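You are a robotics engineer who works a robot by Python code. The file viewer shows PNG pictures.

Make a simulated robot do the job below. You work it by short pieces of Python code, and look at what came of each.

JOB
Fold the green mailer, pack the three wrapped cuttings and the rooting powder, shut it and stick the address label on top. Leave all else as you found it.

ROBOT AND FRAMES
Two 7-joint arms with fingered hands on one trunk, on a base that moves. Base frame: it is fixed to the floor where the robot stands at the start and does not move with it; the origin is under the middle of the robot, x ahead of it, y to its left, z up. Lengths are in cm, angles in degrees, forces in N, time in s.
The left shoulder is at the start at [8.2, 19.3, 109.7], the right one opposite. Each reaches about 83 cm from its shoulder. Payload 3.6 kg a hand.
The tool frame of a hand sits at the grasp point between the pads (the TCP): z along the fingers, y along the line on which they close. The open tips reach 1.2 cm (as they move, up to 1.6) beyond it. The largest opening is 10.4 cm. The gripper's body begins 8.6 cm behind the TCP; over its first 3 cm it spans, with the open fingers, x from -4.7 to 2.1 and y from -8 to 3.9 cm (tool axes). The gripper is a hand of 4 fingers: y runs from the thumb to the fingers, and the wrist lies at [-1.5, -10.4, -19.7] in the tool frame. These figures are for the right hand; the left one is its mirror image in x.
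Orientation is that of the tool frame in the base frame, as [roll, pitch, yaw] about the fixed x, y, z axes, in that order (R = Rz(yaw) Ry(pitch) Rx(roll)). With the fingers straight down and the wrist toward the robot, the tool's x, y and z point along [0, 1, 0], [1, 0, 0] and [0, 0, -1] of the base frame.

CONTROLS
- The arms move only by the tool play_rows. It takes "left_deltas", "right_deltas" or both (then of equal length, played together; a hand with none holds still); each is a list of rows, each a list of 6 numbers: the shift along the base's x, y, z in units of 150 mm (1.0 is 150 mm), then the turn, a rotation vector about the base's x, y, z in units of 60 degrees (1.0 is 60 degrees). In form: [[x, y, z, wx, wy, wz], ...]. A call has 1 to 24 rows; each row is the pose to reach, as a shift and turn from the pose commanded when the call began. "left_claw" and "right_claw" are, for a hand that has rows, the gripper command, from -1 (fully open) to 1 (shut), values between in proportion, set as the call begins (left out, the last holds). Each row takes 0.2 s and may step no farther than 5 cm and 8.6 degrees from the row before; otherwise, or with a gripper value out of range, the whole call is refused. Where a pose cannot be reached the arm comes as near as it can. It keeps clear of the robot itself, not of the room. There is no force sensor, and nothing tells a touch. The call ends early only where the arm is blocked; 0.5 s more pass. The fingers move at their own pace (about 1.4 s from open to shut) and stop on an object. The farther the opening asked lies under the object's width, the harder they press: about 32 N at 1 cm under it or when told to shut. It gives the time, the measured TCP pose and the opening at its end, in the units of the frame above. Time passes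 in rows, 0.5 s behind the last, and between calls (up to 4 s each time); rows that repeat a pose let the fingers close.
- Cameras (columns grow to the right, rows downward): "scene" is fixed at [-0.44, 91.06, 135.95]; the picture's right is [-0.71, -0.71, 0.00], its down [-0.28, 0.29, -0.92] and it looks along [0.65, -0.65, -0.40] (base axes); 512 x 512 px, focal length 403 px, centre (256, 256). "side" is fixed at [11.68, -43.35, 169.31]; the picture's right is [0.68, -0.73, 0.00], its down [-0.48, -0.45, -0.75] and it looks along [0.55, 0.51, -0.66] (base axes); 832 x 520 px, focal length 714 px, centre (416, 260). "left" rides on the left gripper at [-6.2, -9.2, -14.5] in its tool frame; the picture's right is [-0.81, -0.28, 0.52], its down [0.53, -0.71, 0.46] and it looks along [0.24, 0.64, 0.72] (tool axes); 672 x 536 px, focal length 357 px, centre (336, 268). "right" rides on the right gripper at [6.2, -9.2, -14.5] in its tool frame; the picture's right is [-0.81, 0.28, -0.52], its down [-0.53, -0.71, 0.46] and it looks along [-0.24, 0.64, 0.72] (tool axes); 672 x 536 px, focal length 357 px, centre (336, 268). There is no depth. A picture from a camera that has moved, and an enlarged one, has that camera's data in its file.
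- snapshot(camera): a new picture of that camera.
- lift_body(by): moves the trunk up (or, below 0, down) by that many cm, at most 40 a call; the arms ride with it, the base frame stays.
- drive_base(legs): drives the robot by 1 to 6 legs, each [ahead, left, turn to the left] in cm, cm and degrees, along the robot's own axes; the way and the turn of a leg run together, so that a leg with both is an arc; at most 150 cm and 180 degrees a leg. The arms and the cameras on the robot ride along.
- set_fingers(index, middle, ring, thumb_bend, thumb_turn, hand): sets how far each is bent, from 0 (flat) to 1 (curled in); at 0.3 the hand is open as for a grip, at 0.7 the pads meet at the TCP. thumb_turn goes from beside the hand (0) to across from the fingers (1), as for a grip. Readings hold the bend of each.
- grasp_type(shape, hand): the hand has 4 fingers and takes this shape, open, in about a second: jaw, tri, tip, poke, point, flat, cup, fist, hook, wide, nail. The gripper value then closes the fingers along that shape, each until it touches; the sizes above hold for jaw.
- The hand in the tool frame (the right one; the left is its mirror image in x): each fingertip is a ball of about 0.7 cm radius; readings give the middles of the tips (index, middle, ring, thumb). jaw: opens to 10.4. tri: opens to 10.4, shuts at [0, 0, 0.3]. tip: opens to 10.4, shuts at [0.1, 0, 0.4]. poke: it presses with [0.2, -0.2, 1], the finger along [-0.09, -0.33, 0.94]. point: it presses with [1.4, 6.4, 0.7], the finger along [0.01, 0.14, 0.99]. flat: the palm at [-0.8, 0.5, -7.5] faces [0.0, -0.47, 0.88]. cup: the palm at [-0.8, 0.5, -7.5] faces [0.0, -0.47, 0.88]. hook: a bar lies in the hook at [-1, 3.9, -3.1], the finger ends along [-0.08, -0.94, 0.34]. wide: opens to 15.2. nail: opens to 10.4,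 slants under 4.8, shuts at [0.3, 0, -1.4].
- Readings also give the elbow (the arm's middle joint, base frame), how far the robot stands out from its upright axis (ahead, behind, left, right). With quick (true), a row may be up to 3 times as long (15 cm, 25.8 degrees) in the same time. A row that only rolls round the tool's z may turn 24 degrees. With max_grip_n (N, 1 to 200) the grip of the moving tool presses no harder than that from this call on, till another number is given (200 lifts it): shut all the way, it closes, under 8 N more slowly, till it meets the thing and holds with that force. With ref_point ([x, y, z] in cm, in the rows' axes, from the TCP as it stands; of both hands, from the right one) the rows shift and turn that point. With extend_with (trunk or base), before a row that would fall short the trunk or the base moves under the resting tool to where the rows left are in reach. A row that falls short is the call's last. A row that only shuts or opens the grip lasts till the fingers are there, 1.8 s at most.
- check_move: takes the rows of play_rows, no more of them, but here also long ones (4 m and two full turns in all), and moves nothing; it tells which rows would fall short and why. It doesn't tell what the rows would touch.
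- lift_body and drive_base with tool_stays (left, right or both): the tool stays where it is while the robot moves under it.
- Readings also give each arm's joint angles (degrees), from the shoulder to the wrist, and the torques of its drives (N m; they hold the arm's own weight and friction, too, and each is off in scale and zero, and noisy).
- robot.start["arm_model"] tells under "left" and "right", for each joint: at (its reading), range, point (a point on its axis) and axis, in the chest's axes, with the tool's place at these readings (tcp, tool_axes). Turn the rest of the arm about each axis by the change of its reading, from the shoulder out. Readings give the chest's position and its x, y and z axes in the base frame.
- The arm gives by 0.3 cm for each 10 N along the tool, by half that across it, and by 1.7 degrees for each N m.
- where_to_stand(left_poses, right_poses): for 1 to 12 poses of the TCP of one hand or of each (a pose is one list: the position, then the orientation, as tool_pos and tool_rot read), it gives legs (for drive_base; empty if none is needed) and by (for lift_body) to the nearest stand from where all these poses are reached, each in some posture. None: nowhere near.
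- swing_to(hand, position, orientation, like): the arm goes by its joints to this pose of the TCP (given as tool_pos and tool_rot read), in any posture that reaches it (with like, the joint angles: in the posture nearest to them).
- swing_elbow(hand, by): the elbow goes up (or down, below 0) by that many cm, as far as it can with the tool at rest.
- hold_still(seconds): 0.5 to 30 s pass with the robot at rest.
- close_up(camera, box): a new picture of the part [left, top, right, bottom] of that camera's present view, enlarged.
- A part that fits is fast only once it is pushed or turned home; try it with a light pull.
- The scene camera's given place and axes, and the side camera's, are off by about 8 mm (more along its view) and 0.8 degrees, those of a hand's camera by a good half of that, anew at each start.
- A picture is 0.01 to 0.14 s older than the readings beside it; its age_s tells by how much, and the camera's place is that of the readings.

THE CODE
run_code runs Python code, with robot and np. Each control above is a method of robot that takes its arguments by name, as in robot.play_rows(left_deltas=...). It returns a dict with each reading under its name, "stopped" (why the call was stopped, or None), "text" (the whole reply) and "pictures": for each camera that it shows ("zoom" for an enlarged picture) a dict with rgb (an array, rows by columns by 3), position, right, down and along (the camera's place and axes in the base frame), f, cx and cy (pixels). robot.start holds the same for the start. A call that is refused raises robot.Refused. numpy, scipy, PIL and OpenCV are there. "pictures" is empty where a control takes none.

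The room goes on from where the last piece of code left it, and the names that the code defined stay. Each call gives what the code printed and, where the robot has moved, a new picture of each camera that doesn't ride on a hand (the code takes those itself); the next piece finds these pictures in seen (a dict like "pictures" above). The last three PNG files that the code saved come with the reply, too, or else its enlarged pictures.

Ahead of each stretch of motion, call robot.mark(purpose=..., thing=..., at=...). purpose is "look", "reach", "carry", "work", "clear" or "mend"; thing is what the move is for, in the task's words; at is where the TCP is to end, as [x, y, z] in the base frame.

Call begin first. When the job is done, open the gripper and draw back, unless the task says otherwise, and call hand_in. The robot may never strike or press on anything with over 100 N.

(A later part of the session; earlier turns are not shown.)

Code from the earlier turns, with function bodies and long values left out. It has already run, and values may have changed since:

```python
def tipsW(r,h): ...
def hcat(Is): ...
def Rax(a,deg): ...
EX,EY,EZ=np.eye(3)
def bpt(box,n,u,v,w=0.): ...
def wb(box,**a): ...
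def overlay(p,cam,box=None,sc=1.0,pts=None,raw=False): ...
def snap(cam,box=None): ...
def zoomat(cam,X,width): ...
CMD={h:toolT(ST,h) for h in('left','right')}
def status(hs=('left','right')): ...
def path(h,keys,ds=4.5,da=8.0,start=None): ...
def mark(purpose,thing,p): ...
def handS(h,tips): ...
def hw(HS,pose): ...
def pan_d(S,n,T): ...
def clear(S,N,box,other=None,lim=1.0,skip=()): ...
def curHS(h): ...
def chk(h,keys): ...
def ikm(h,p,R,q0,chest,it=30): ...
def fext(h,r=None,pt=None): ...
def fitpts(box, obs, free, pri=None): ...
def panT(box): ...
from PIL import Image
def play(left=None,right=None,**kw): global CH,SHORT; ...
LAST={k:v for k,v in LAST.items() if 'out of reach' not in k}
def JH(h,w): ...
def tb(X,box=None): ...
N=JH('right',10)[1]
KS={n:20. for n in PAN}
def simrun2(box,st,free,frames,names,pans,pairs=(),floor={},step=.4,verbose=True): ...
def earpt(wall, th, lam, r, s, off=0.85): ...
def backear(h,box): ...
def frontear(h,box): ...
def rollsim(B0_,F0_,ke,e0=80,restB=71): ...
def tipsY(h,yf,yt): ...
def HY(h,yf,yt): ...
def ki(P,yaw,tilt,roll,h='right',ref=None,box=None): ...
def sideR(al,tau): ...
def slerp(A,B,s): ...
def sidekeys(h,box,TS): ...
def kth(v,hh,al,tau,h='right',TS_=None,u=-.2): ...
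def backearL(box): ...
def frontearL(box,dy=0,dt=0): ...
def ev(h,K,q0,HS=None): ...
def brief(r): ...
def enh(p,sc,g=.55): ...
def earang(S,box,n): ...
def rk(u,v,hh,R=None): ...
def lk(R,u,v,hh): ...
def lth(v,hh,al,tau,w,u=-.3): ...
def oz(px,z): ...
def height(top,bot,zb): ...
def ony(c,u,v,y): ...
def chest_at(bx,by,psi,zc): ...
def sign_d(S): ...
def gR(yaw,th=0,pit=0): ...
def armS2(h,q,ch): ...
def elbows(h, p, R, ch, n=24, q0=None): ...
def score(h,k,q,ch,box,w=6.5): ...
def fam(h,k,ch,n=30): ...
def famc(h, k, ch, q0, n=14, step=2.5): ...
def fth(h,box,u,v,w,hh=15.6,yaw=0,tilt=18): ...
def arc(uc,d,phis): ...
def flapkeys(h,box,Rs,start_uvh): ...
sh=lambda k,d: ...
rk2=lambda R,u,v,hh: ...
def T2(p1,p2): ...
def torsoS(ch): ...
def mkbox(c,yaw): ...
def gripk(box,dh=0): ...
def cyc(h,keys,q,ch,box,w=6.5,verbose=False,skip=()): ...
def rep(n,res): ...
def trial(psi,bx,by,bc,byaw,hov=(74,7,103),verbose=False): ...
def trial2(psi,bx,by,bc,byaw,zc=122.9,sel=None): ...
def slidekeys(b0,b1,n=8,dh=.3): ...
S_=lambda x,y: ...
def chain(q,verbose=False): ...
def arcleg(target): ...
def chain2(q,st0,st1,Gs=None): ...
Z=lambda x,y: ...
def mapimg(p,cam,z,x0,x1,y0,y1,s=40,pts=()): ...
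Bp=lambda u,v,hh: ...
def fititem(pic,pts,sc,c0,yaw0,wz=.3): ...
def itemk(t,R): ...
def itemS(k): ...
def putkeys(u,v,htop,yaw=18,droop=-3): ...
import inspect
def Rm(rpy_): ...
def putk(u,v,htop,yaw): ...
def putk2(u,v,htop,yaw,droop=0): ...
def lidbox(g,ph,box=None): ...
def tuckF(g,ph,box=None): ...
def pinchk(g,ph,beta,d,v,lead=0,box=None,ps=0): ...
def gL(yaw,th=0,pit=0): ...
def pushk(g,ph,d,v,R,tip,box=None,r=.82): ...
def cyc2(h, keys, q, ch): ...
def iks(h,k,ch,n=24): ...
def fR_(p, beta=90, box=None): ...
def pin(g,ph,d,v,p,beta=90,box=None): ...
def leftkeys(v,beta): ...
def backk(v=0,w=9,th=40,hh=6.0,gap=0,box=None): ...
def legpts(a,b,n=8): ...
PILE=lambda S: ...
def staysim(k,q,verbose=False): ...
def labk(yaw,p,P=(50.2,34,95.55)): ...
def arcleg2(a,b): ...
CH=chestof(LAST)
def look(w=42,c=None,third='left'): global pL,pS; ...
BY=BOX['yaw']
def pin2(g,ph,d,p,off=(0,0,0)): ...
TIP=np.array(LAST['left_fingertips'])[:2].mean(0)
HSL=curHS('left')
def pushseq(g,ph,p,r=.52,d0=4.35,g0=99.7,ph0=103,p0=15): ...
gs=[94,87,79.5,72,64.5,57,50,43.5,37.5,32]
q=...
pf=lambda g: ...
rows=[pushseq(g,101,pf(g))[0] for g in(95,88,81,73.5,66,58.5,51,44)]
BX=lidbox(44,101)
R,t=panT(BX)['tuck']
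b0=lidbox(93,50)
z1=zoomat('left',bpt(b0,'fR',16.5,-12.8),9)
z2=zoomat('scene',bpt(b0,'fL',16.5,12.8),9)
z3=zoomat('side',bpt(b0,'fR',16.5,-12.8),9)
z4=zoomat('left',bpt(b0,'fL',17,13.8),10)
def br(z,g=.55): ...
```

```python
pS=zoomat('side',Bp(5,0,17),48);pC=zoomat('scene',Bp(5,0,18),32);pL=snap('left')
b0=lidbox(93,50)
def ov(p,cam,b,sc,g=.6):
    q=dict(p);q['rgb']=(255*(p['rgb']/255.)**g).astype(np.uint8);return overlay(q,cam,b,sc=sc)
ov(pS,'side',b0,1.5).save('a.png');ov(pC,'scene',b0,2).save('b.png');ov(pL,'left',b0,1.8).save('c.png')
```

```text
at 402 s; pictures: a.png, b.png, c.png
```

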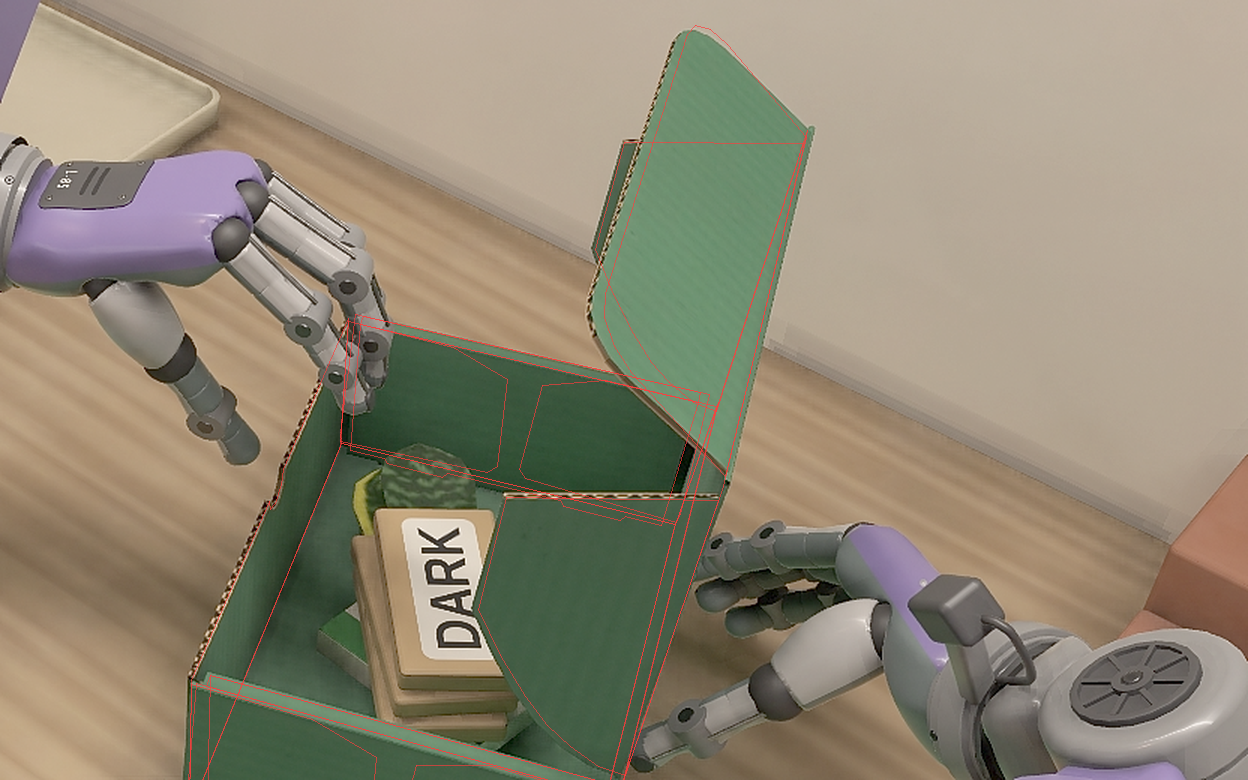

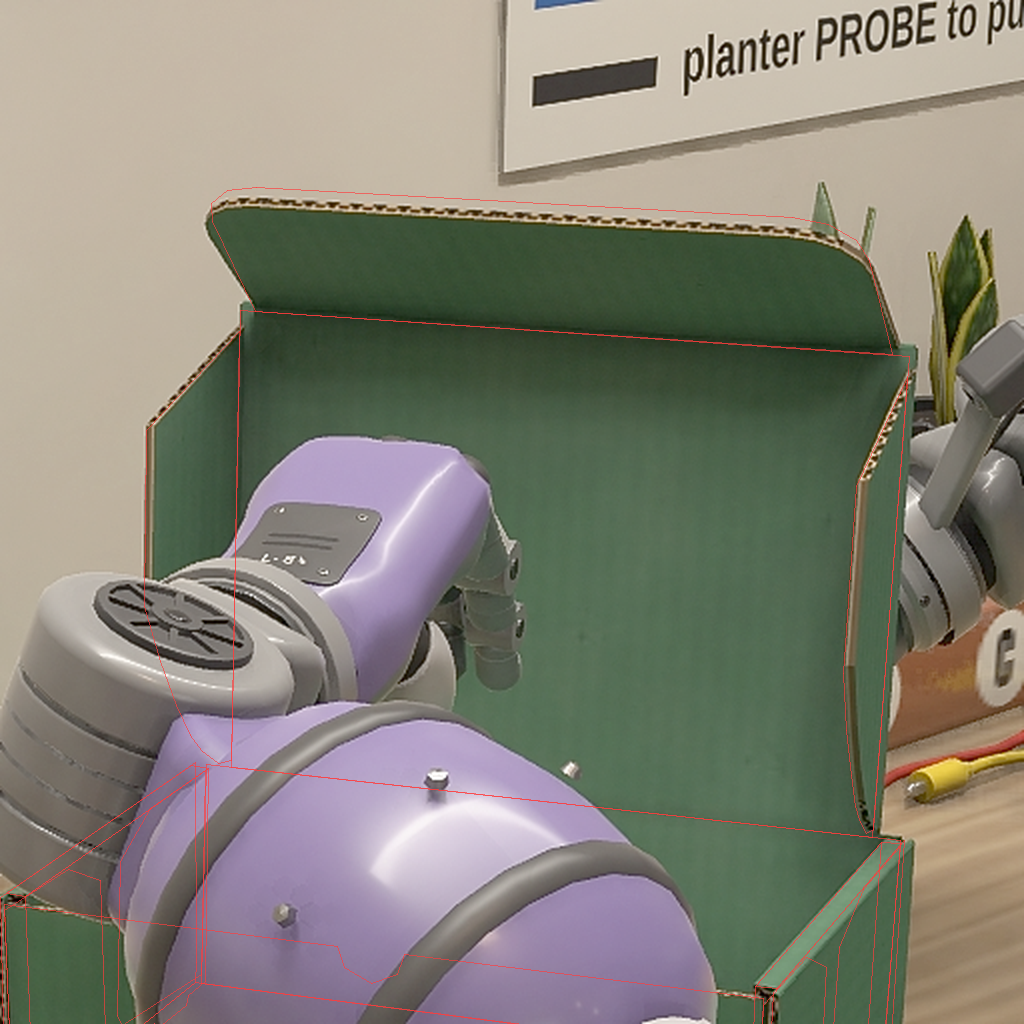

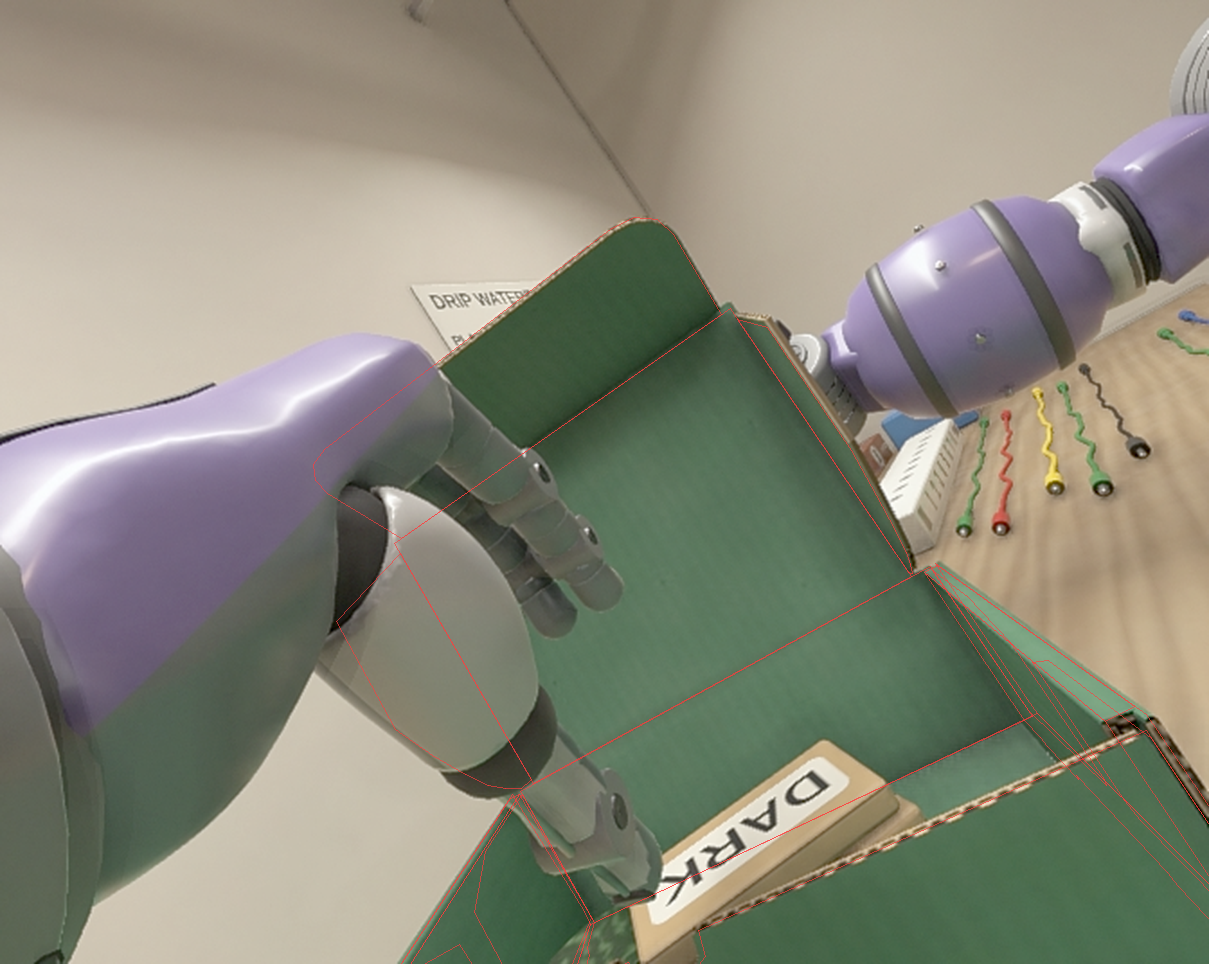

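```python
from scipy.optimize import brentq
W2=6.3;THT=np.array([0.0,-3.92,.28]);FT=np.array([.25,3.85,.4])
def twok(g,ph,d,v=0,pmax=87,rt=.75,rf=.78):
    b=lidbox(g,ph);R,t=panT(b)['lid']
    def kk(p): return pushk(g,ph,d,v,fR_(p),THT,r=rt)
    def gap(p): k=kk(p);return -((k[0]+k[1]@FT-t)@R)[2]-rf
    p=pmax if gap(pmax)>0 or g>55 else brentq(gap,20,pmax)
    k=kk(p);return k,p,((k[0]+k[1]@FT-t)@R)[0]-15.6,gap(p)
SCH=[(93,54),(87,59),(79,61),(71,63),(63,65),(55,67),(48,69),(43,73),(39.5,81),(37,89),(35,96),(32.5,101),(27,102),(23,101),(19.5,99)]
def build(d0=5.7):
    out=[];d=d0;prev=None
    for g,ph in SCH:
        for it in range(3):
            k,p,s,gp=twok(g,ph,d)
            d=d0-.8*np.radians((39-(g-ph))+(p-87))
        out.append((k,g,ph,d,p,s,gp))
    return out
PL=build();q=np.array(LAST['left_joint angles'],float)
k1=PL[0][0];RcL=CMD['left'][1]
appr=[(Bp(-4.5,-.5,23),slerp(RcL,k1[1],.4)),(Bp(-1.5,0,29.5),slerp(RcL,k1[1],.75)),(k1[0]+[0,0,2.3]-.8*Rax(EZ,BY)[:,0],k1[1])]
bnow=lidbox(93,54)
for k in path('left',appr):
    q,e,P=ikm('left',*k,q,CH);print('A',q.round(0),'e%.1f'%e,clear(np.vstack([hw(JH('left',W2),k),armS2('left',q,CH)]),N,bnow,lim=2.5))
for k,g,ph,d,p,s,gp in PL:
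    q,e,P=ikm('left',*k,q,CH);print(g,ph,'d%.2f p%.0f s%.1f gap%.1f'%(d,p,s,gp),q.round(0),'e%.1f'%e,clear(np.vstack([hw(JH('left',W2),k),armS2('left',q,CH)]),N,lidbox(g,ph),lim=1.5))
print(KS)
```

```text
A [ 60.  35. -13.  83. 107. -65. -60.] e0.0 
A [ 67.  37. -18.  83. 103. -67. -51.] e0.0 
A [ 76.  37. -23.  82.  99. -71. -44.] e0.0 
A [ 84.  36. -28.  79.  95. -75. -39.] e0.0 
A [ 91.  33. -32.  75.  92. -80. -35.] e0.0 tuck:1.56(midT)
A [ 99.  30. -36.  70.  89. -85. -33.] e0.0 tuck:1.77(midT)
A [104.  24. -40.  63.  86. -85. -33.] e0.0 tuck:2.08(midT)
A [109.  17. -44.  53.  83. -86. -34.] e0.0 tuck:1.96(thT)
A [115.   8. -47.  38.  81. -86. -38.] e0.0 tuck:0.97(thT)
93 54 d5.70 p87 s19.9 gap2.8 [113.   8. -47.  39.  80. -84. -38.] e0.0 tuck:-0.36(thT)
87 59 d5.55 p87 s18.6 gap2.6 [109.  13. -47.  48.  81. -85. -36.] e0.0 tuck:-0.41(thT)
79 61 d5.41 p87 s17.3 gap2.5 [106.  18. -46.  55.  81. -86. -34.] e0.0 tuck:-0.45(thT)
71 63 d5.27 p87 s16.0 gap2.3 [103.  22. -45.  61.  82. -86. -33.] e0.0 tuck:-0.47(thT)
63 65 d5.13 p87 s14.8 gap1.9 [ 99.  26. -44.  65.  83. -85. -34.] e0.0 tuck:-0.48(thT)
55 67 d4.99 p87 s13.7 gap1.4 [ 96.  29. -44.  69.  83. -85. -34.] e0.0 lid:1.17(midT) tuck:-0.47(thT)
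48 69 d4.86 p87 s12.7 gap0.9 [ 93.  31. -43.  71.  83. -83. -35.] e0.0 lid:0.59(midT) tuck:-0.46(thT)
43 73 d4.74 p87 s11.9 gap0.4 [ 91.  32. -43.  72.  83. -82. -36.] e0.0 lid:0.06(midT) tuck:-0.44(thT)
39.5 81 d4.58 p87 s10.9 gap-0.0 [ 89.  32. -43.  73.  83. -81. -37.] e0.0 lid:-0.38(midT) tuck:-0.40(thT)
37 89 d4.48 p84 s10.3 gap-0.0 [ 86.  33. -42.  73.  84. -78. -39.] e0.0 lid:-0.37(midT) tuck:-0.36(thT)
35 96 d4.37 p82 s9.8 gap0.0 [ 85.  33. -41.  74.  85. -76. -40.] e0.0 lid:-0.37(midT) tuck:-0.32(thT)
32.5 101 d4.29 p80 s9.3 gap0.0 [ 83.  33. -40.  74.  86. -74. -41.] e0.0 lid:-0.38(midT) tuck:-0.29(thT)
27 102 d4.28 p75 s9.2 gap0.0 [ 78.  35. -37.  75.  89. -70. -45.] e0.0 lid:-0.38(midT) tuck:-0.28(thT)
23 101 d4.29 p71 s9.3 gap-0.0 [ 74.  36. -35.  75.  92. -68. -49.] e0.0 F:1.37(thT) lid:-0.38(midT) tuck:-0.29(thT)
19.5 99 d4.33 p67 s9.5 gap-0.0 [ 71.  36. -32.  75.  95. -66. -53.] e0.0 F:0.71(thT) lid:-0.38(midT) tuck:-0.31(thT)
{'base': 20.0, 'F': 20.0, 'B': 20.0, 'eFL': 7.0, 'eFR': 7.0, 'eBL': 7.0, 'eBR': 7.0, 'lid': 19.3, 'fL': 12.5, 'fR': 12.5, 'tuck': 18.4, 'oL': 13.0, 'sL': 13.0, 'iL': 13.0, 'oR': 13.0, 'sR': 13.0, 'iR': 13.0}
at 402 s; pictures: none, as the robot has not moved
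```

```python
TIPS2=np.array([[-.63,3.82,.38],[1.12,3.85,.42],[2.75,3.88,0],[0,-3.92,.28]]);HS2=handS('left',TIPS2)
frames=[hw(HS2,appr[-1])]+[hw(HS2,x[0]) for x in PL]
for kl,kt in((19.3,18.4),(28,18.4),(19.3,12)):
    KS['lid'],KS['tuck']=kl,kt;print('k',kl,kt)
    out,st=simrun2(bnow,{'lid':-2,'tuck':50},['lid','tuck'],frames,N,['lid','tuck'],pairs=(),verbose=False)
    print([(round(180-b['a']['B']-b['a']['lid']),round(b['a']['tuck'])) for b in out])
KS['lid'],KS['tuck']=19.3,18.4
```

```text
k 19.3 18.4
set {'lid': 36, 'tuck': 50}
[(93, 54), (93, 53), (85, 54), (76, 55), (68, 56), (60, 58), (52, 61), (45, 63), (39, 64), (32, 64), (25, 64), (19, 63), (14, 59), (9, 57), (5, 56), (2, 55)]
k 28 18.4
set {'lid': 23, 'tuck': 50}
[(93, 54), (93, 54), (85, 55), (77, 57), (70, 62), (65, 70), (61, 78), (52, 77), (45, 77), (39, 81), (37, 89), (35, 96), (32, 101), (27, 102), (23, 101), (19, 99)]
k 19.3 12
set {'lid': 23, 'tuck': 50}
[(93, 54), (93, 54), (85, 55), (77, 58), (71, 63), (66, 71), (61, 78), (52, 77), (45, 77), (39, 81), (37, 89), (35, 96), (32, 101), (27, 102), (23, 101), (19, 99)]
at 402 s; pictures: none, as the robot has not moved
```

```python
def build(d0=5.9):
    out=[];d=d0
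    for g,ph in SCH:
        for it in range(3):
            k,p,s,gp=twok(g,ph,d,pmax=np.interp(g,[60,93],[87,84]))
            d=d0-.8*np.radians((39-(g-ph))+(p-84))
        out.append((k,g,ph,d,p,s,gp))
    return out
PL=build();k1=PL[0][0];UX=Rax(EZ,BY)[:,0]
appr=[(Bp(-5,-.5,23),slerp(RcL,k1[1],.4)),(Bp(-2,0,29.7),slerp(RcL,k1[1],.75)),(k1[0]+[0,0,2.3]-1.0*UX,k1[1]),(k1[0]+[0,0,.5],k1[1],1)]
print(min(pan_d(hw(HS2,k),'tuck',panT(bnow))[0].min() for k in path('left',appr[:3],ds=1.5)),chk('left',[a[:2] for a in appr]))
mark('mend','mailer lid: take it again by tuck and top',k1[0])
r=play(left=path('left',appr),left_claw=1-2*6.55/10.4);status(('left',));print(np.array(LAST['left_fingertips']))
BX=bnow;look(50,Bp(4,0,19))
R,t=panT(BX)['tuck'];print(((tipsW(LAST,'left')-t)@R-[30.84,0,0]).round(2))
```

```text
1.372480621162728 every row is in reach
left pos [ 85.48 -14.43 116.54] dev [ 0.   -0.    0.01] rot dev [0.02 0.22 0.05] w 6.3 
   q [111.3   9.4 -43.5  42.4  79.1 -84.3 -37. ] tau [22.38 -0.25  5.27  4.24  0.74  0.35 -0.03] elb [57.59, 6.98, 123.32] 
   tips [[86.44, -18.34, 116.6], [88.01, -17.71, 116.56], [89.65, -17.07, 116.94], [83.95, -10.72, 115.99]]
t 404.1 chest [23.43, -14.03, 123.03]
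[[-0.58  3.97  0.35]
 [ 1.11  3.97  0.39]
 [ 2.87  4.04  0.01]
 [-0.02 -4.05  0.13]]
[[ 0.59 -0.58 -6.67]
 [ 0.56  1.11 -6.64]
 [ 0.77  2.87 -6.95]
 [ 6.42 -0.03 -1.16]]
at 404 s; pictures: scene, side, a.png, b.png
```

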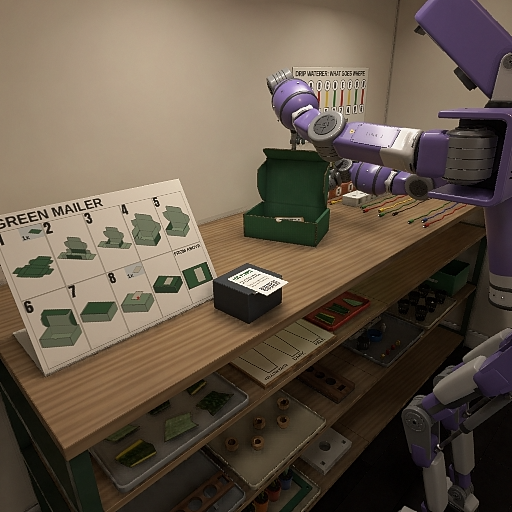

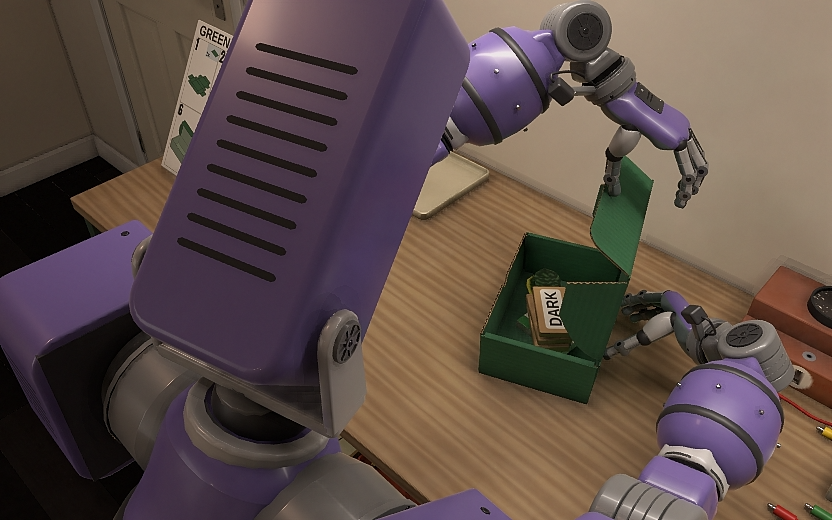

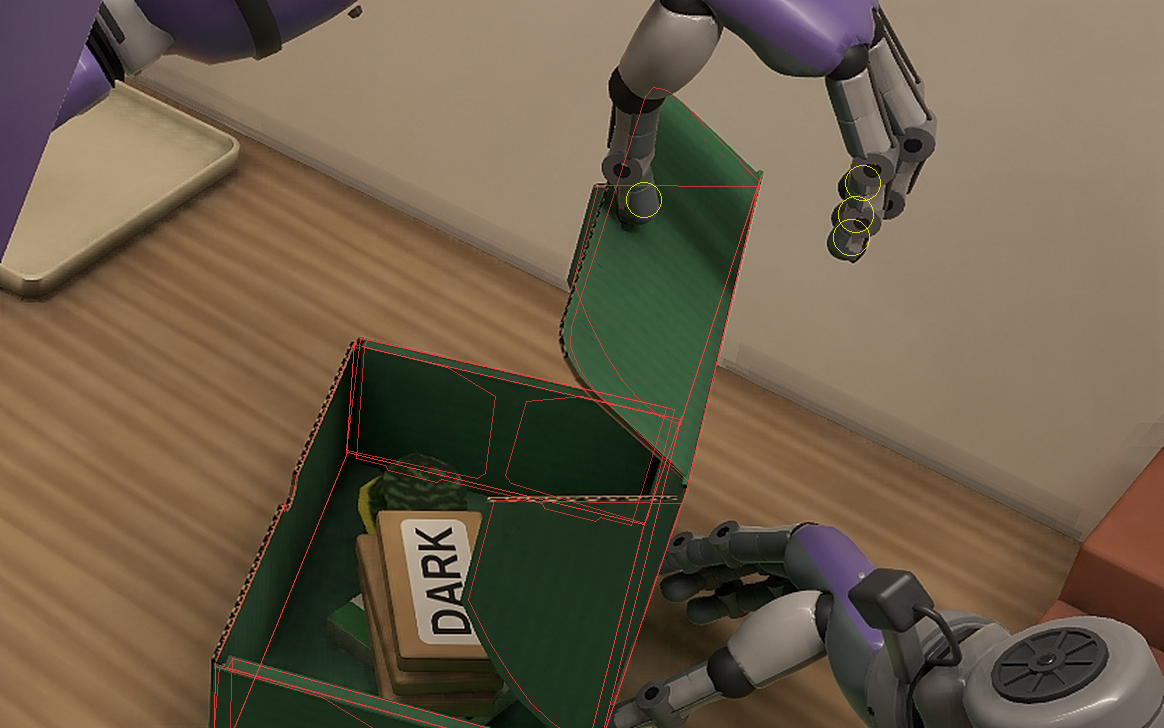

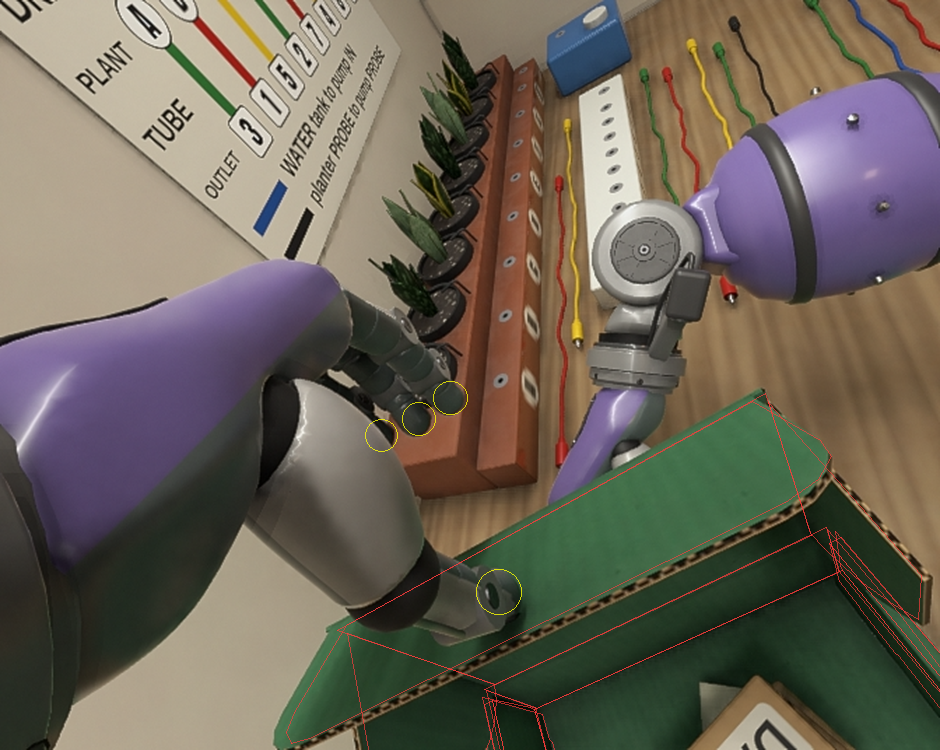

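```python
THT=np.array([0,-4.05,.18]);FT=np.array([.25,3.97,.38]);PL=build(5.65)
mark('work','mailer lid: shut it, tuck inside',PL[-1][0][0])
rows=[x[0] for x in PL[:6]];rows[0]=pushk(92.5,57,5.65,0,fR_(84),THT,r=.75)
r=play(left=rows);status(('left',));print(fext('left')[0],fext('right')[0])
BX=lidbox(*SCH[5]);look(42,Bp(0,0,14))
R,t=panT(BX)['tuck'];print(((tipsW(LAST,'left')-t)@R-[30.84,0,0]).round(2))
```

```text
left pos [ 81.69  -4.93 108.41] dev [ 0.04  0.04 -0.01] rot dev [-0.28 -0.11  0.15] w 6.51 
   q [ 95.3  28.2 -42.9  68.9  82.5 -84.7 -34.1] tau [19.99  0.58  6.57  2.93  0.43  0.16 -0.09] elb [54.33, 17.03, 115.61] 
   tips [[82.48, -8.61, 108.18], [84.26, -8.07, 108.27], [85.68, -7.34, 108.61], [80.25, -1.22, 107.9]]
t 405.7 chest [23.41, -14.06, 123.03]
[ 0.91 -0.66  0.91] [-0.3  -0.43  4.52]
[[-2.69 -0.6   0.71]
 [-2.87  1.25  0.65]
 [-2.8   2.84  0.3 ]
 [ 4.89  0.11 -0.61]]
at 406 s; pictures: scene, side, a.png, b.png
```

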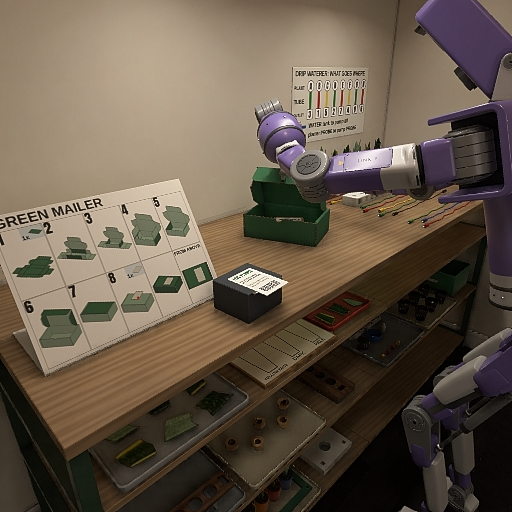

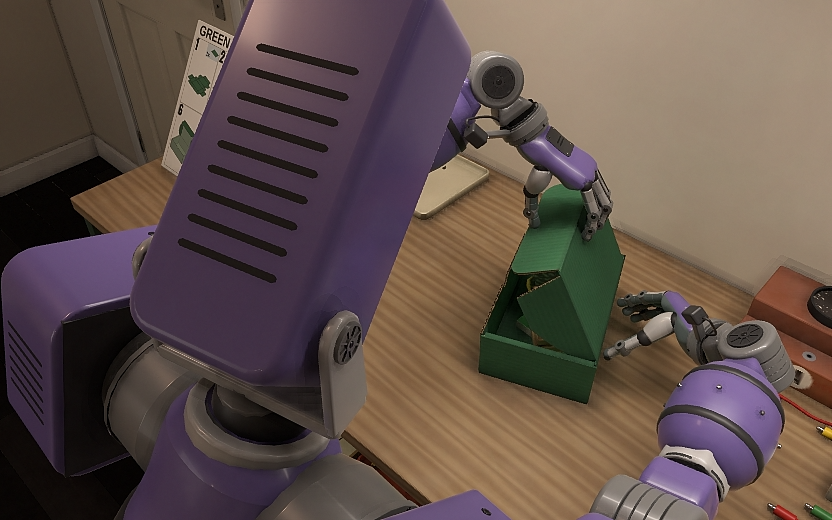

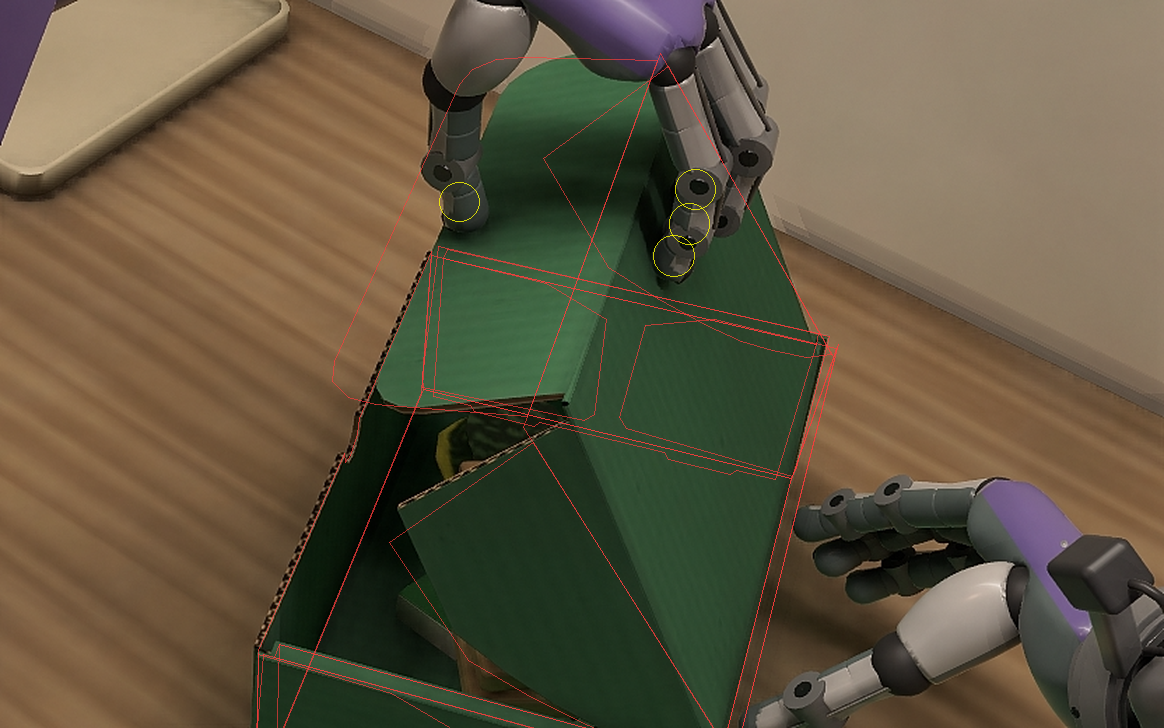

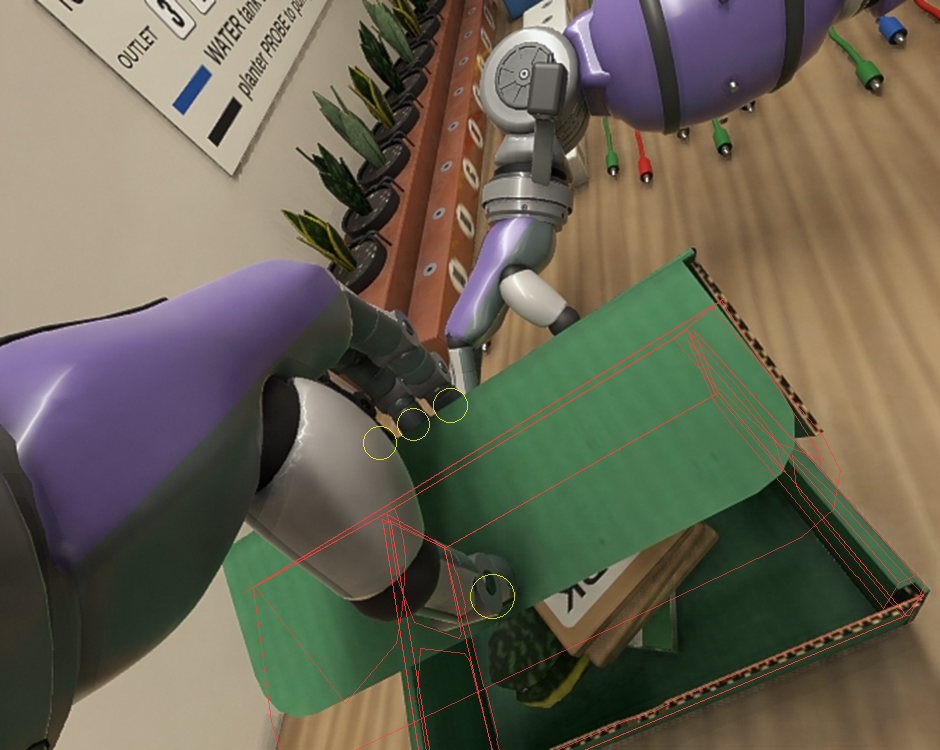

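```python
sc=1.4
obs=[(pS,'side','fR',(27.88,-17.85),np.array([400,506])/sc),(pS,'side','lid',(30.84,-11.11),np.array([567,402])/sc),(pS,'side','tuck',(35.91,-10.58),np.array([425,408])/sc),
     (pL,'left','lid',(30.84,-11.11),np.array([691,253])/sc),(pL,'left','tuck',(37.91,-8.53),np.array([755,497])/sc),(pL,'left','tuck',(35.91,-10.58),np.array([791,400])/sc),
     (pS,'side','B',(15.6,12.03),np.array([824,340])/sc),
     (pS,'side','F',(-15.6,12.03),np.array([430,252])/sc),(pS,'side','F',(-15.6,-12.03),np.array([257,645])/sc)]
b=fitpts(lidbox(62,76),obs,['x','y','lid','tuck','B'])
print('gamma',180-b['a']['B']-b['a']['lid'])
for n,o in(('tuck',30.84),('lid',15.6)):
    R,t=panT(b)[n];print(n,((tipsW(LAST,'left')-t)@R-[o,0,0]).round(2).tolist())
ov(pS,'side',b,1.4).save('a.png')
z=zoomat('left',tipsW(LAST,'left')[3],9);enh(z,1.3).save('b.png')
z=zoomat('side',tipsW(LAST,'left').mean(0),18);ov(z,'side',b,1.3).save('c.png')
```

```text
{'x': np.float64(82.21), 'y': np.float64(-6.01), 'lid': np.float64(26.3), 'tuck': np.float64(86.35), 'B': np.float64(90.59)} res [ 0.13 -0.03 -0.05  0.17 -0.15  0.02  0.1   0.2   0.12 -0.16 -0.3  -0.09 -0.11 -0.07 -0.01 -0.12  0.01  0.08]
gamma 63.11280892928431
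tuck [[-0.99, -0.73, 1.79], [-1.17, 1.12, 1.77], [-1.17, 2.71, 1.41], [6.19, -0.02, -0.98]]
lid [[13.39, -0.73, -0.88], [13.4, 1.12, -1.06], [13.76, 2.71, -1.08], [16.61, -0.02, 6.11]]
at 406 s; pictures: a.png, b.png, c.png
```

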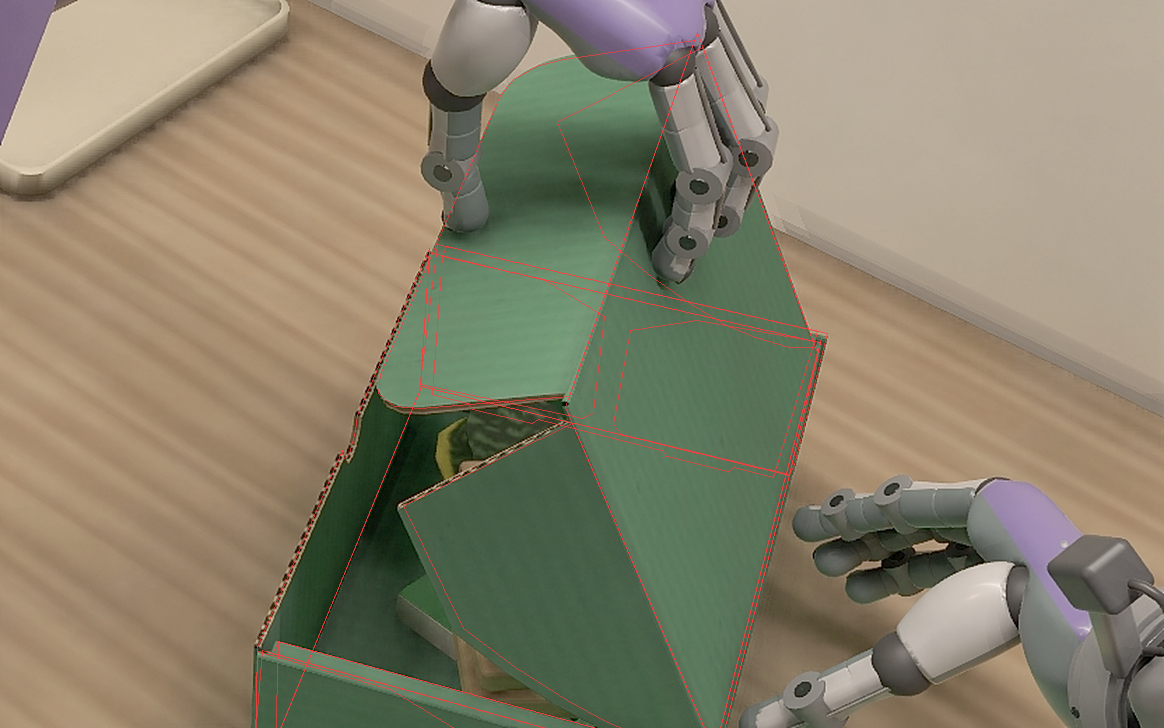

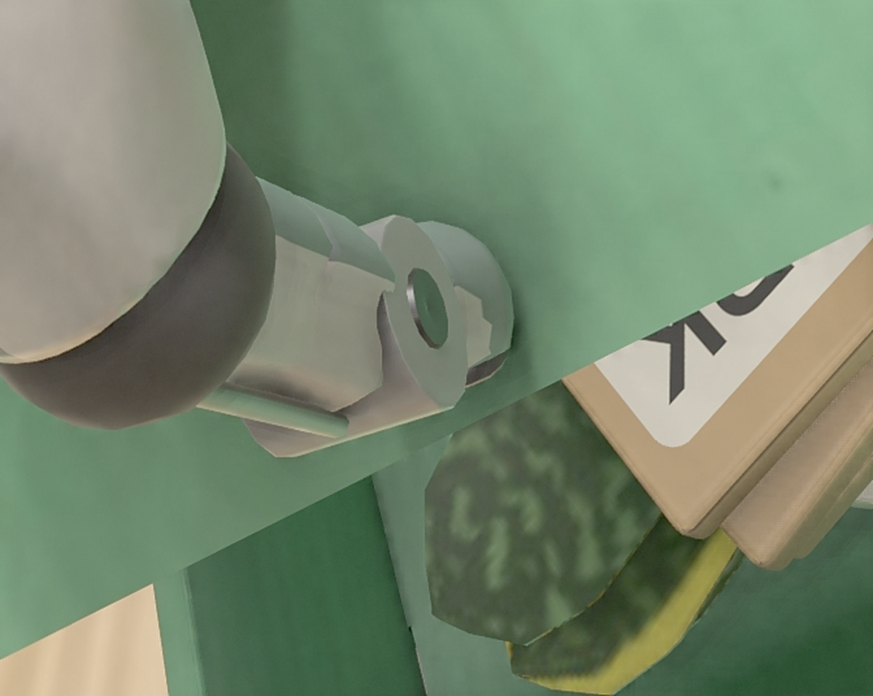

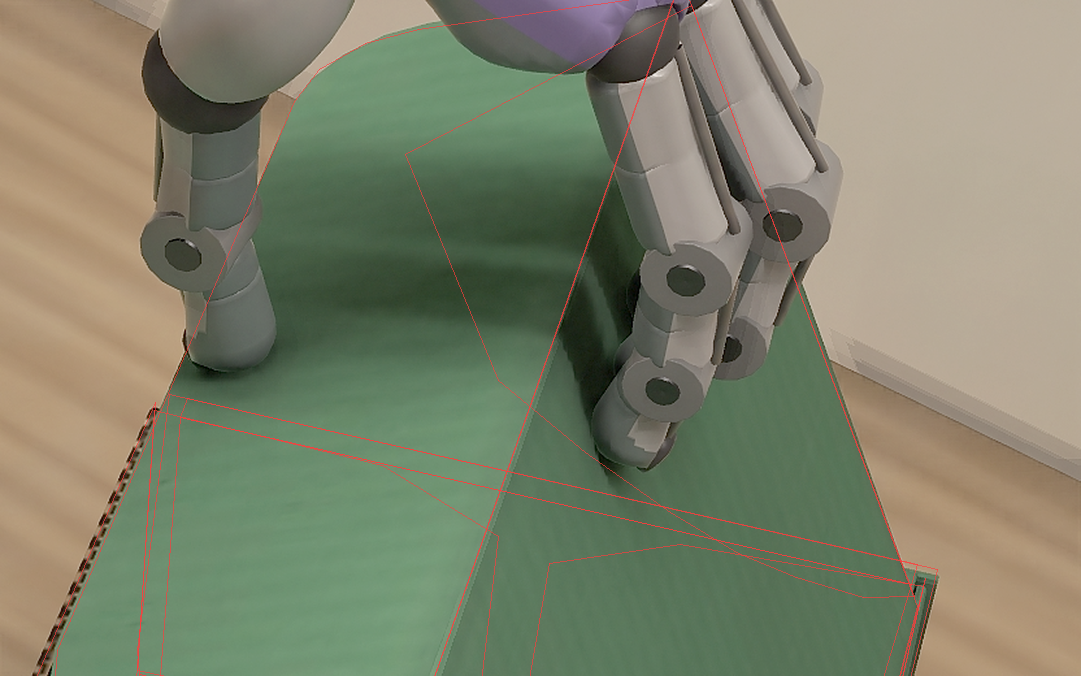

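```python
BOX=wb(b,B=89.5,lid=0,tuck=0);THT=np.array([0,-4.1,.2]);FT=np.array([.25,4.03,.38])
def twok(g,ph,d,v=0,rt=.88,rf=.85):
    b=lidbox(g,ph);R,t=panT(b)['lid']
    def kk(p): return pushk(g,ph,d,v,fR_(p),THT,r=rt)
    def gap(p): k=kk(p);return -((k[0]+k[1]@FT-t)@R)[2]-rf
    p=brentq(gap,20,100);k=kk(p);return k,p,((k[0]+k[1]@FT-t)@R)[0]-15.6
SCH=[(63.5,86,6.2),(57,88,5.9),(50,92,5.6),(44,96,5.35),(38,100,5.15),(32.5,102,5.0),(27,102,4.9),(23,101,4.85),(20.5,99,4.85)]
q=np.array(LAST['left_joint angles'],float);PL=[]
for g,ph,d in SCH:
    k,p,s=twok(g,ph,d);PL.append(k);q,e,P=ikm('left',*k,q,CH)
    print(g,ph,'p%.0f s%.1f'%(p,s),k[0].round(1),q.round(0),clear(np.vstack([hw(HS2,k),armS2('left',q,CH)]),N,lidbox(g,ph),lim=1.5),'tip',tb(bpt(lidbox(g,ph),'tuck',37.91,0))[0].round(1))
print(CMD['left'][0])
r=play(left=PL[1:6]);status(('left',));print(fext('left')[0],fext('right')[0])
BX=lidbox(*SCH[5][:2]);look(36,Bp(-1,0,10))
R,t=panT(BX)['tuck'];print(((tipsW(LAST,'left')-t)@R-[30.84,0,0]).round(2))
```

```text
Traceback (most recent call last):
  File "code279", line 10, in <module>
    k,p,s=twok(g,ph,d);PL.append(k);q,e,P=ikm('left',*k,q,CH)
          ~~~~^^^^^^^^
  File "code279", line 6, in twok
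    p=brentq(gap,20,100);k=kk(p);return k,p,((k[0]+k[1]@FT-t)@R)[0]-15.6
ValueError: f(a) and f(b) must have different signs
at 406 s; pictures: none, as the robot has not moved
```

```python
def twok(g,ph,d,v=0,rt=.88,rf=.85):
    b=lidbox(g,ph);R,t=panT(b)['lid']
    def kk(p): return pushk(g,ph,d,v,fR_(p),THT,r=rt)
    def gap(p): k=kk(p);return -((k[0]+k[1]@FT-t)@R)[2]-rf
    p=brentq(gap,g,g+70);k=kk(p);return k,p,((k[0]+k[1]@FT-t)@R)[0]-15.6
q=np.array(LAST['left_joint angles'],float);PL=[]
for g,ph,d in SCH:
    k,p,s=twok(g,ph,d);PL.append(k);q,e,P=ikm('left',*k,q,CH)
    print(g,ph,'p%.0f s%.1f'%(p,s),k[0].round(1),q.round(0),clear(np.vstack([hw(HS2,k),armS2('left',q,CH)]),N,lidbox(g,ph),lim=1.5),'tip',tb(bpt(lidbox(g,ph),'tuck',37.91,0))[0].round(1))
print(CMD['left'][0])
```

```text
63.5 86 p93 s12.4 [ 81.9  -5.2 107.9] [ 99.  25. -47.  64.  80. -88. -34.] lid:-0.13(idxT) tuck:-0.09(thT) tip [-5.4 -0.  18.8]
57 88 p90 s11.7 [ 81.5  -4.4 106.5] [ 95.  28. -45.  68.  81. -85. -35.] lid:-0.13(idxT) tuck:-0.10(thT) tip [-6.4  0.  17. ]
50 92 p86 s11.0 [ 81.3  -3.7 104.9] [ 90.  31. -42.  71.  83. -82. -37.] lid:-0.12(idxT) tuck:-0.11(thT) tip [-7.1 -0.  14.8]
44 96 p82 s10.4 [ 81.1  -3.2 103.5] [ 86.  33. -40.  73.  85. -78. -39.] lid:-0.12(midT) tuck:-0.12(thT) tip [-7.4  0.  12.8]
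38 100 p78 s9.8 [ 81.   -3.  102.1] [ 82.  34. -38.  75.  87. -75. -42.] lid:-0.11(midT) tuck:-0.13(thT) tip [-7.4  0.  11. ]
32.5 102 p74 s9.5 [ 80.9  -2.7 100.9] [ 78.  35. -36.  75.  89. -72. -45.] lid:-0.11(midT) tuck:-0.13(thT) tip [-7.4 -0.   9.4]
27 102 p70 s9.4 [80.7 -2.3 99.9] [ 74.  36. -33.  76.  92. -69. -49.] lid:-0.11(midT) tuck:-0.13(thT) tip [-7.5 -0.   7.9]
23 101 p66 s9.5 [80.6 -2.  99.1] [ 71.  36. -31.  75.  95. -67. -53.] F:1.06(thT) lid:-0.11(midT) tuck:-0.13(thT) tip [-7.6 -0.   6.9]
20.5 99 p64 s9.6 [80.5 -1.8 98.6] [ 69.  36. -29.  75.  97. -66. -56.] F:0.59(thT) lid:-0.11(midT) tuck:-0.13(thT) tip [-7.7 -0.   6.2]
[ 81.65  -4.97 108.42]
at 406 s; pictures: none, as the robot has not moved
```

```python
rows=[pushk(57.5,88,5.85,0,fR_(87.5),THT,r=.85)]+PL[2:6]
r=play(left=rows);status(('left',));print(fext('left')[0],fext('right')[0])
BX=lidbox(*SCH[5][:2]);look(36,Bp(-1,0,10))
R,t=panT(BX)['tuck'];print(((tipsW(LAST,'left')-t)@R-[30.84,0,0]).round(2))
```

```text
left pos [ 80.84  -2.59 101.13] dev [-0.02  0.08  0.18] rot dev [-0.16 -0.07  0.15] w 6.19 
   q [ 78.   34.7 -34.8  75.3  88.7 -72.1 -45. ] tau [16.43  2.81  6.41  3.88  0.43  0.32  0.  ] elb [50.01, 20.3, 108.81] 
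   tips [[81.65, -6.16, 101.75], [83.16, -5.52, 101.72], [84.64, -4.68, 102.04], [79.37, 1.15, 99.65]]
t 407.4 chest [23.38, -14.05, 123.03]
[-0.04  0.47  3.19] [-0.18 -0.32  4.46]
[[ 0.45 -0.58  5.34]
 [ 0.48  1.06  5.33]
 [ 0.26  2.75  5.01]
 [ 5.09  0.05 -1.07]]
at 407 s; pictures: scene, side, a.png, b.png
```

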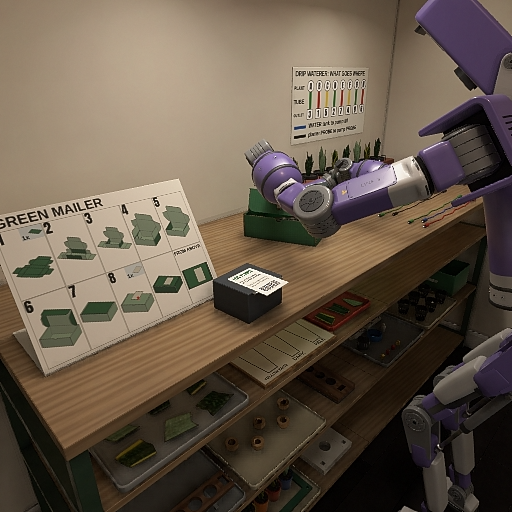

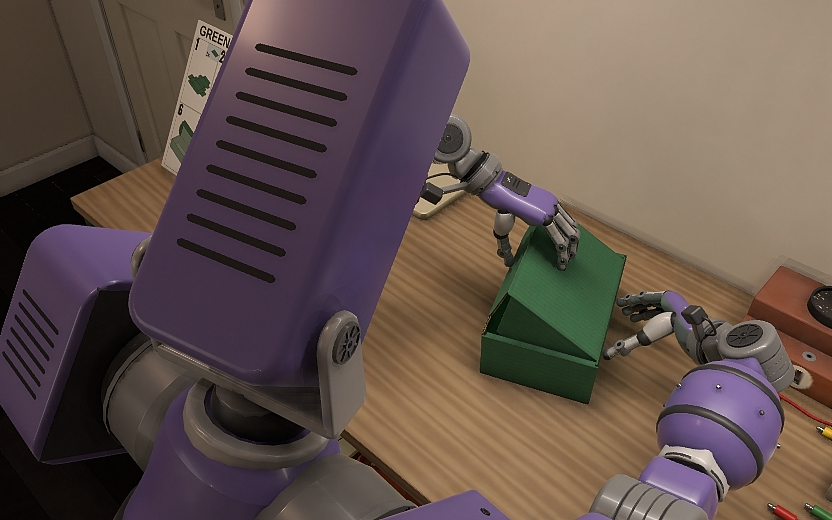

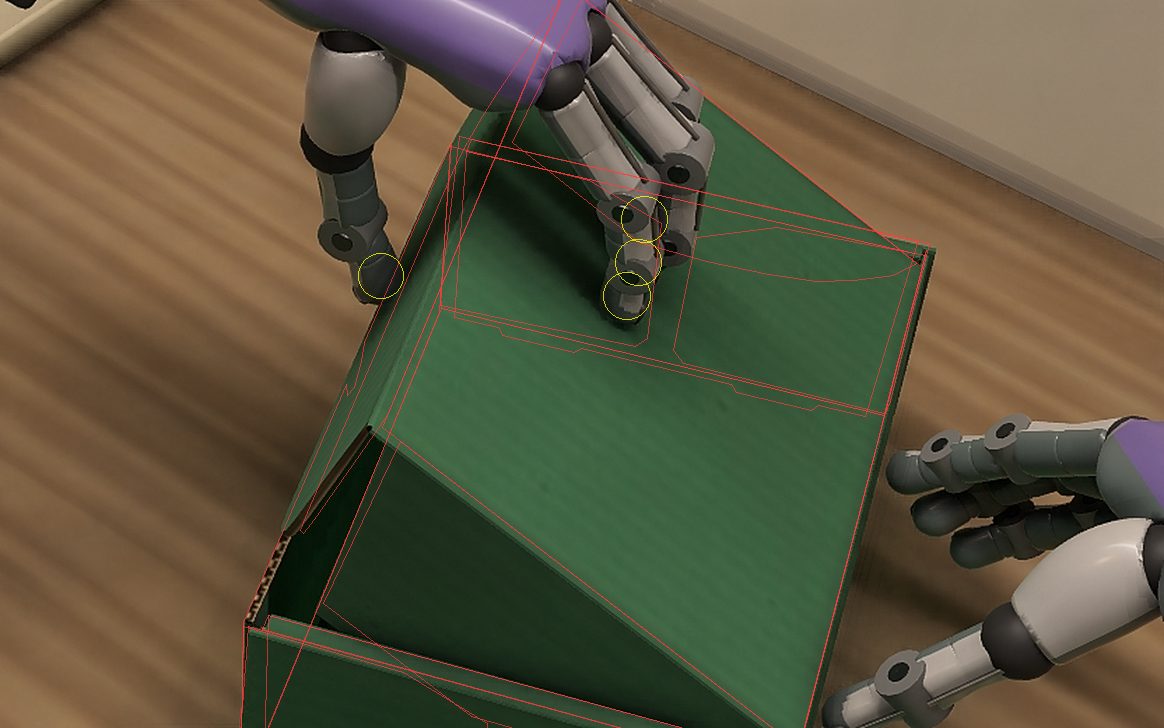

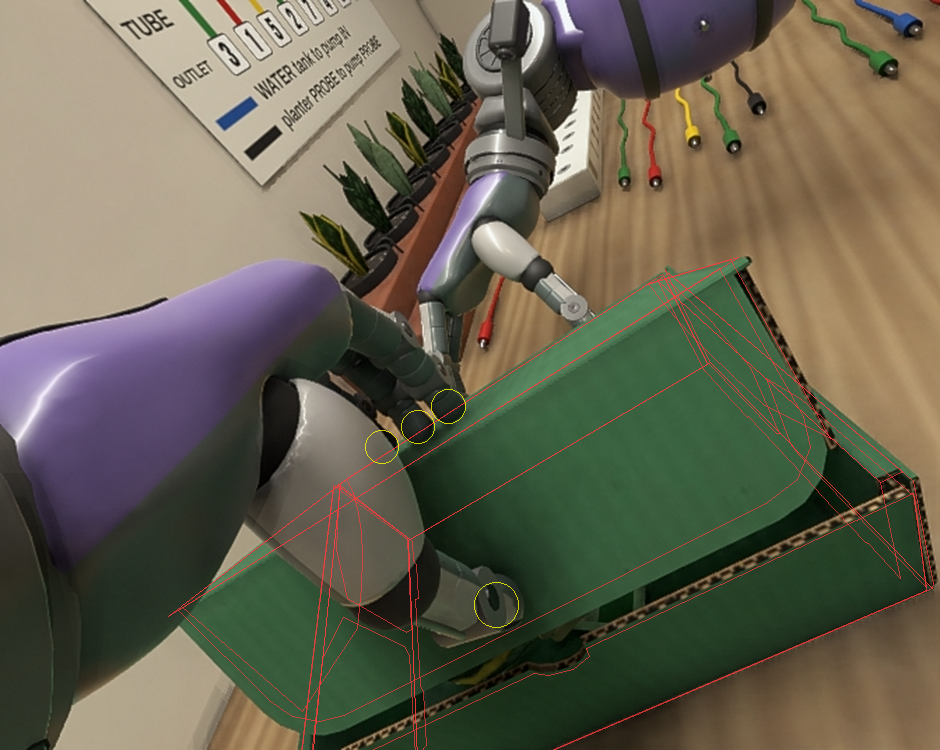

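```python
obs=[(pS,'side','lid',(30.84,-11.11),np.array([368,429])/sc),(pL,'left','lid',(30.84,-11.11),np.array([748,261])/sc),(pL,'left','tuck',(37.91,-8.53),np.array([775,521])/sc),(pL,'left','tuck',(37.66,-9.58),np.array([808,494])/sc),
     (pS,'side','B',(15.6,12.03),np.array([932,250])/sc),(pL,'left','B',(15.6,-12.03),np.array([668,270])/sc),(pL,'left','F',(-15.6,-12.03),np.array([917,481])/sc),(pL,'left','F',(-15.6,-1.05),np.array([586,640])/sc),
     (pS,'side','F',(-15.6,-12.03),np.array([250,622])/sc),(pL,'left','base',(-7.87,-12.25),np.array([934,587])/sc)]
b=fitpts(BX,obs,['x','y','yaw','lid','tuck','B','F'])
print('gamma',180-b['a']['B']-b['a']['lid'],'tip',tb(bpt(b,'tuck',37.91,0),b),'wall',tb(bpt(b,'F',-15.6,2),b))
for n,o in(('tuck',30.84),('lid',15.6)):
    R,t=panT(b)[n];print(n,((tipsW(LAST,'left')-t)@R-[o,0,0]).round(2).tolist())
z=zoomat('side',Bp(-7,-11,10),16);ov(z,'side',b,1.3).save('a.png');enh(z,1.3).save('b.png')
z=zoomat('left',Bp(-7,-8,9),16);ov(z,'left',b,1.5).save('c.png')
```

```text
{'x': np.float64(82.14), 'y': np.float64(-6.2), 'yaw': np.float64(-68.65), 'lid': np.float64(57.49), 'tuck': np.float64(99.1), 'B': np.float64(90.8), 'F': np.float64(88.64)} res [ 0.12  0.07  0.02  0.09  0.15 -0.16  0.08 -0.05 -0.08  0.2  -0.01  0.18 -0.2   0.22 -0.05 -0.02 -0.05  0.07 -0.02  0.02]
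gamma 31.70989613049403 tip [[-7.92 -0.    9.31]] wall [[-8.06  2.    7.82]]
tuck [[0.03, -0.44, 5.41], [0.07, 1.2, 5.38], [-0.12, 2.88, 5.04], [4.91, 0.1, -0.83]]
lid [[9.9, -0.44, -0.83], [9.91, 1.2, -0.79], [10.29, 2.88, -0.92], [15.29, 0.1, 4.97]]
at 407 s; pictures: a.png, b.png, c.png
```

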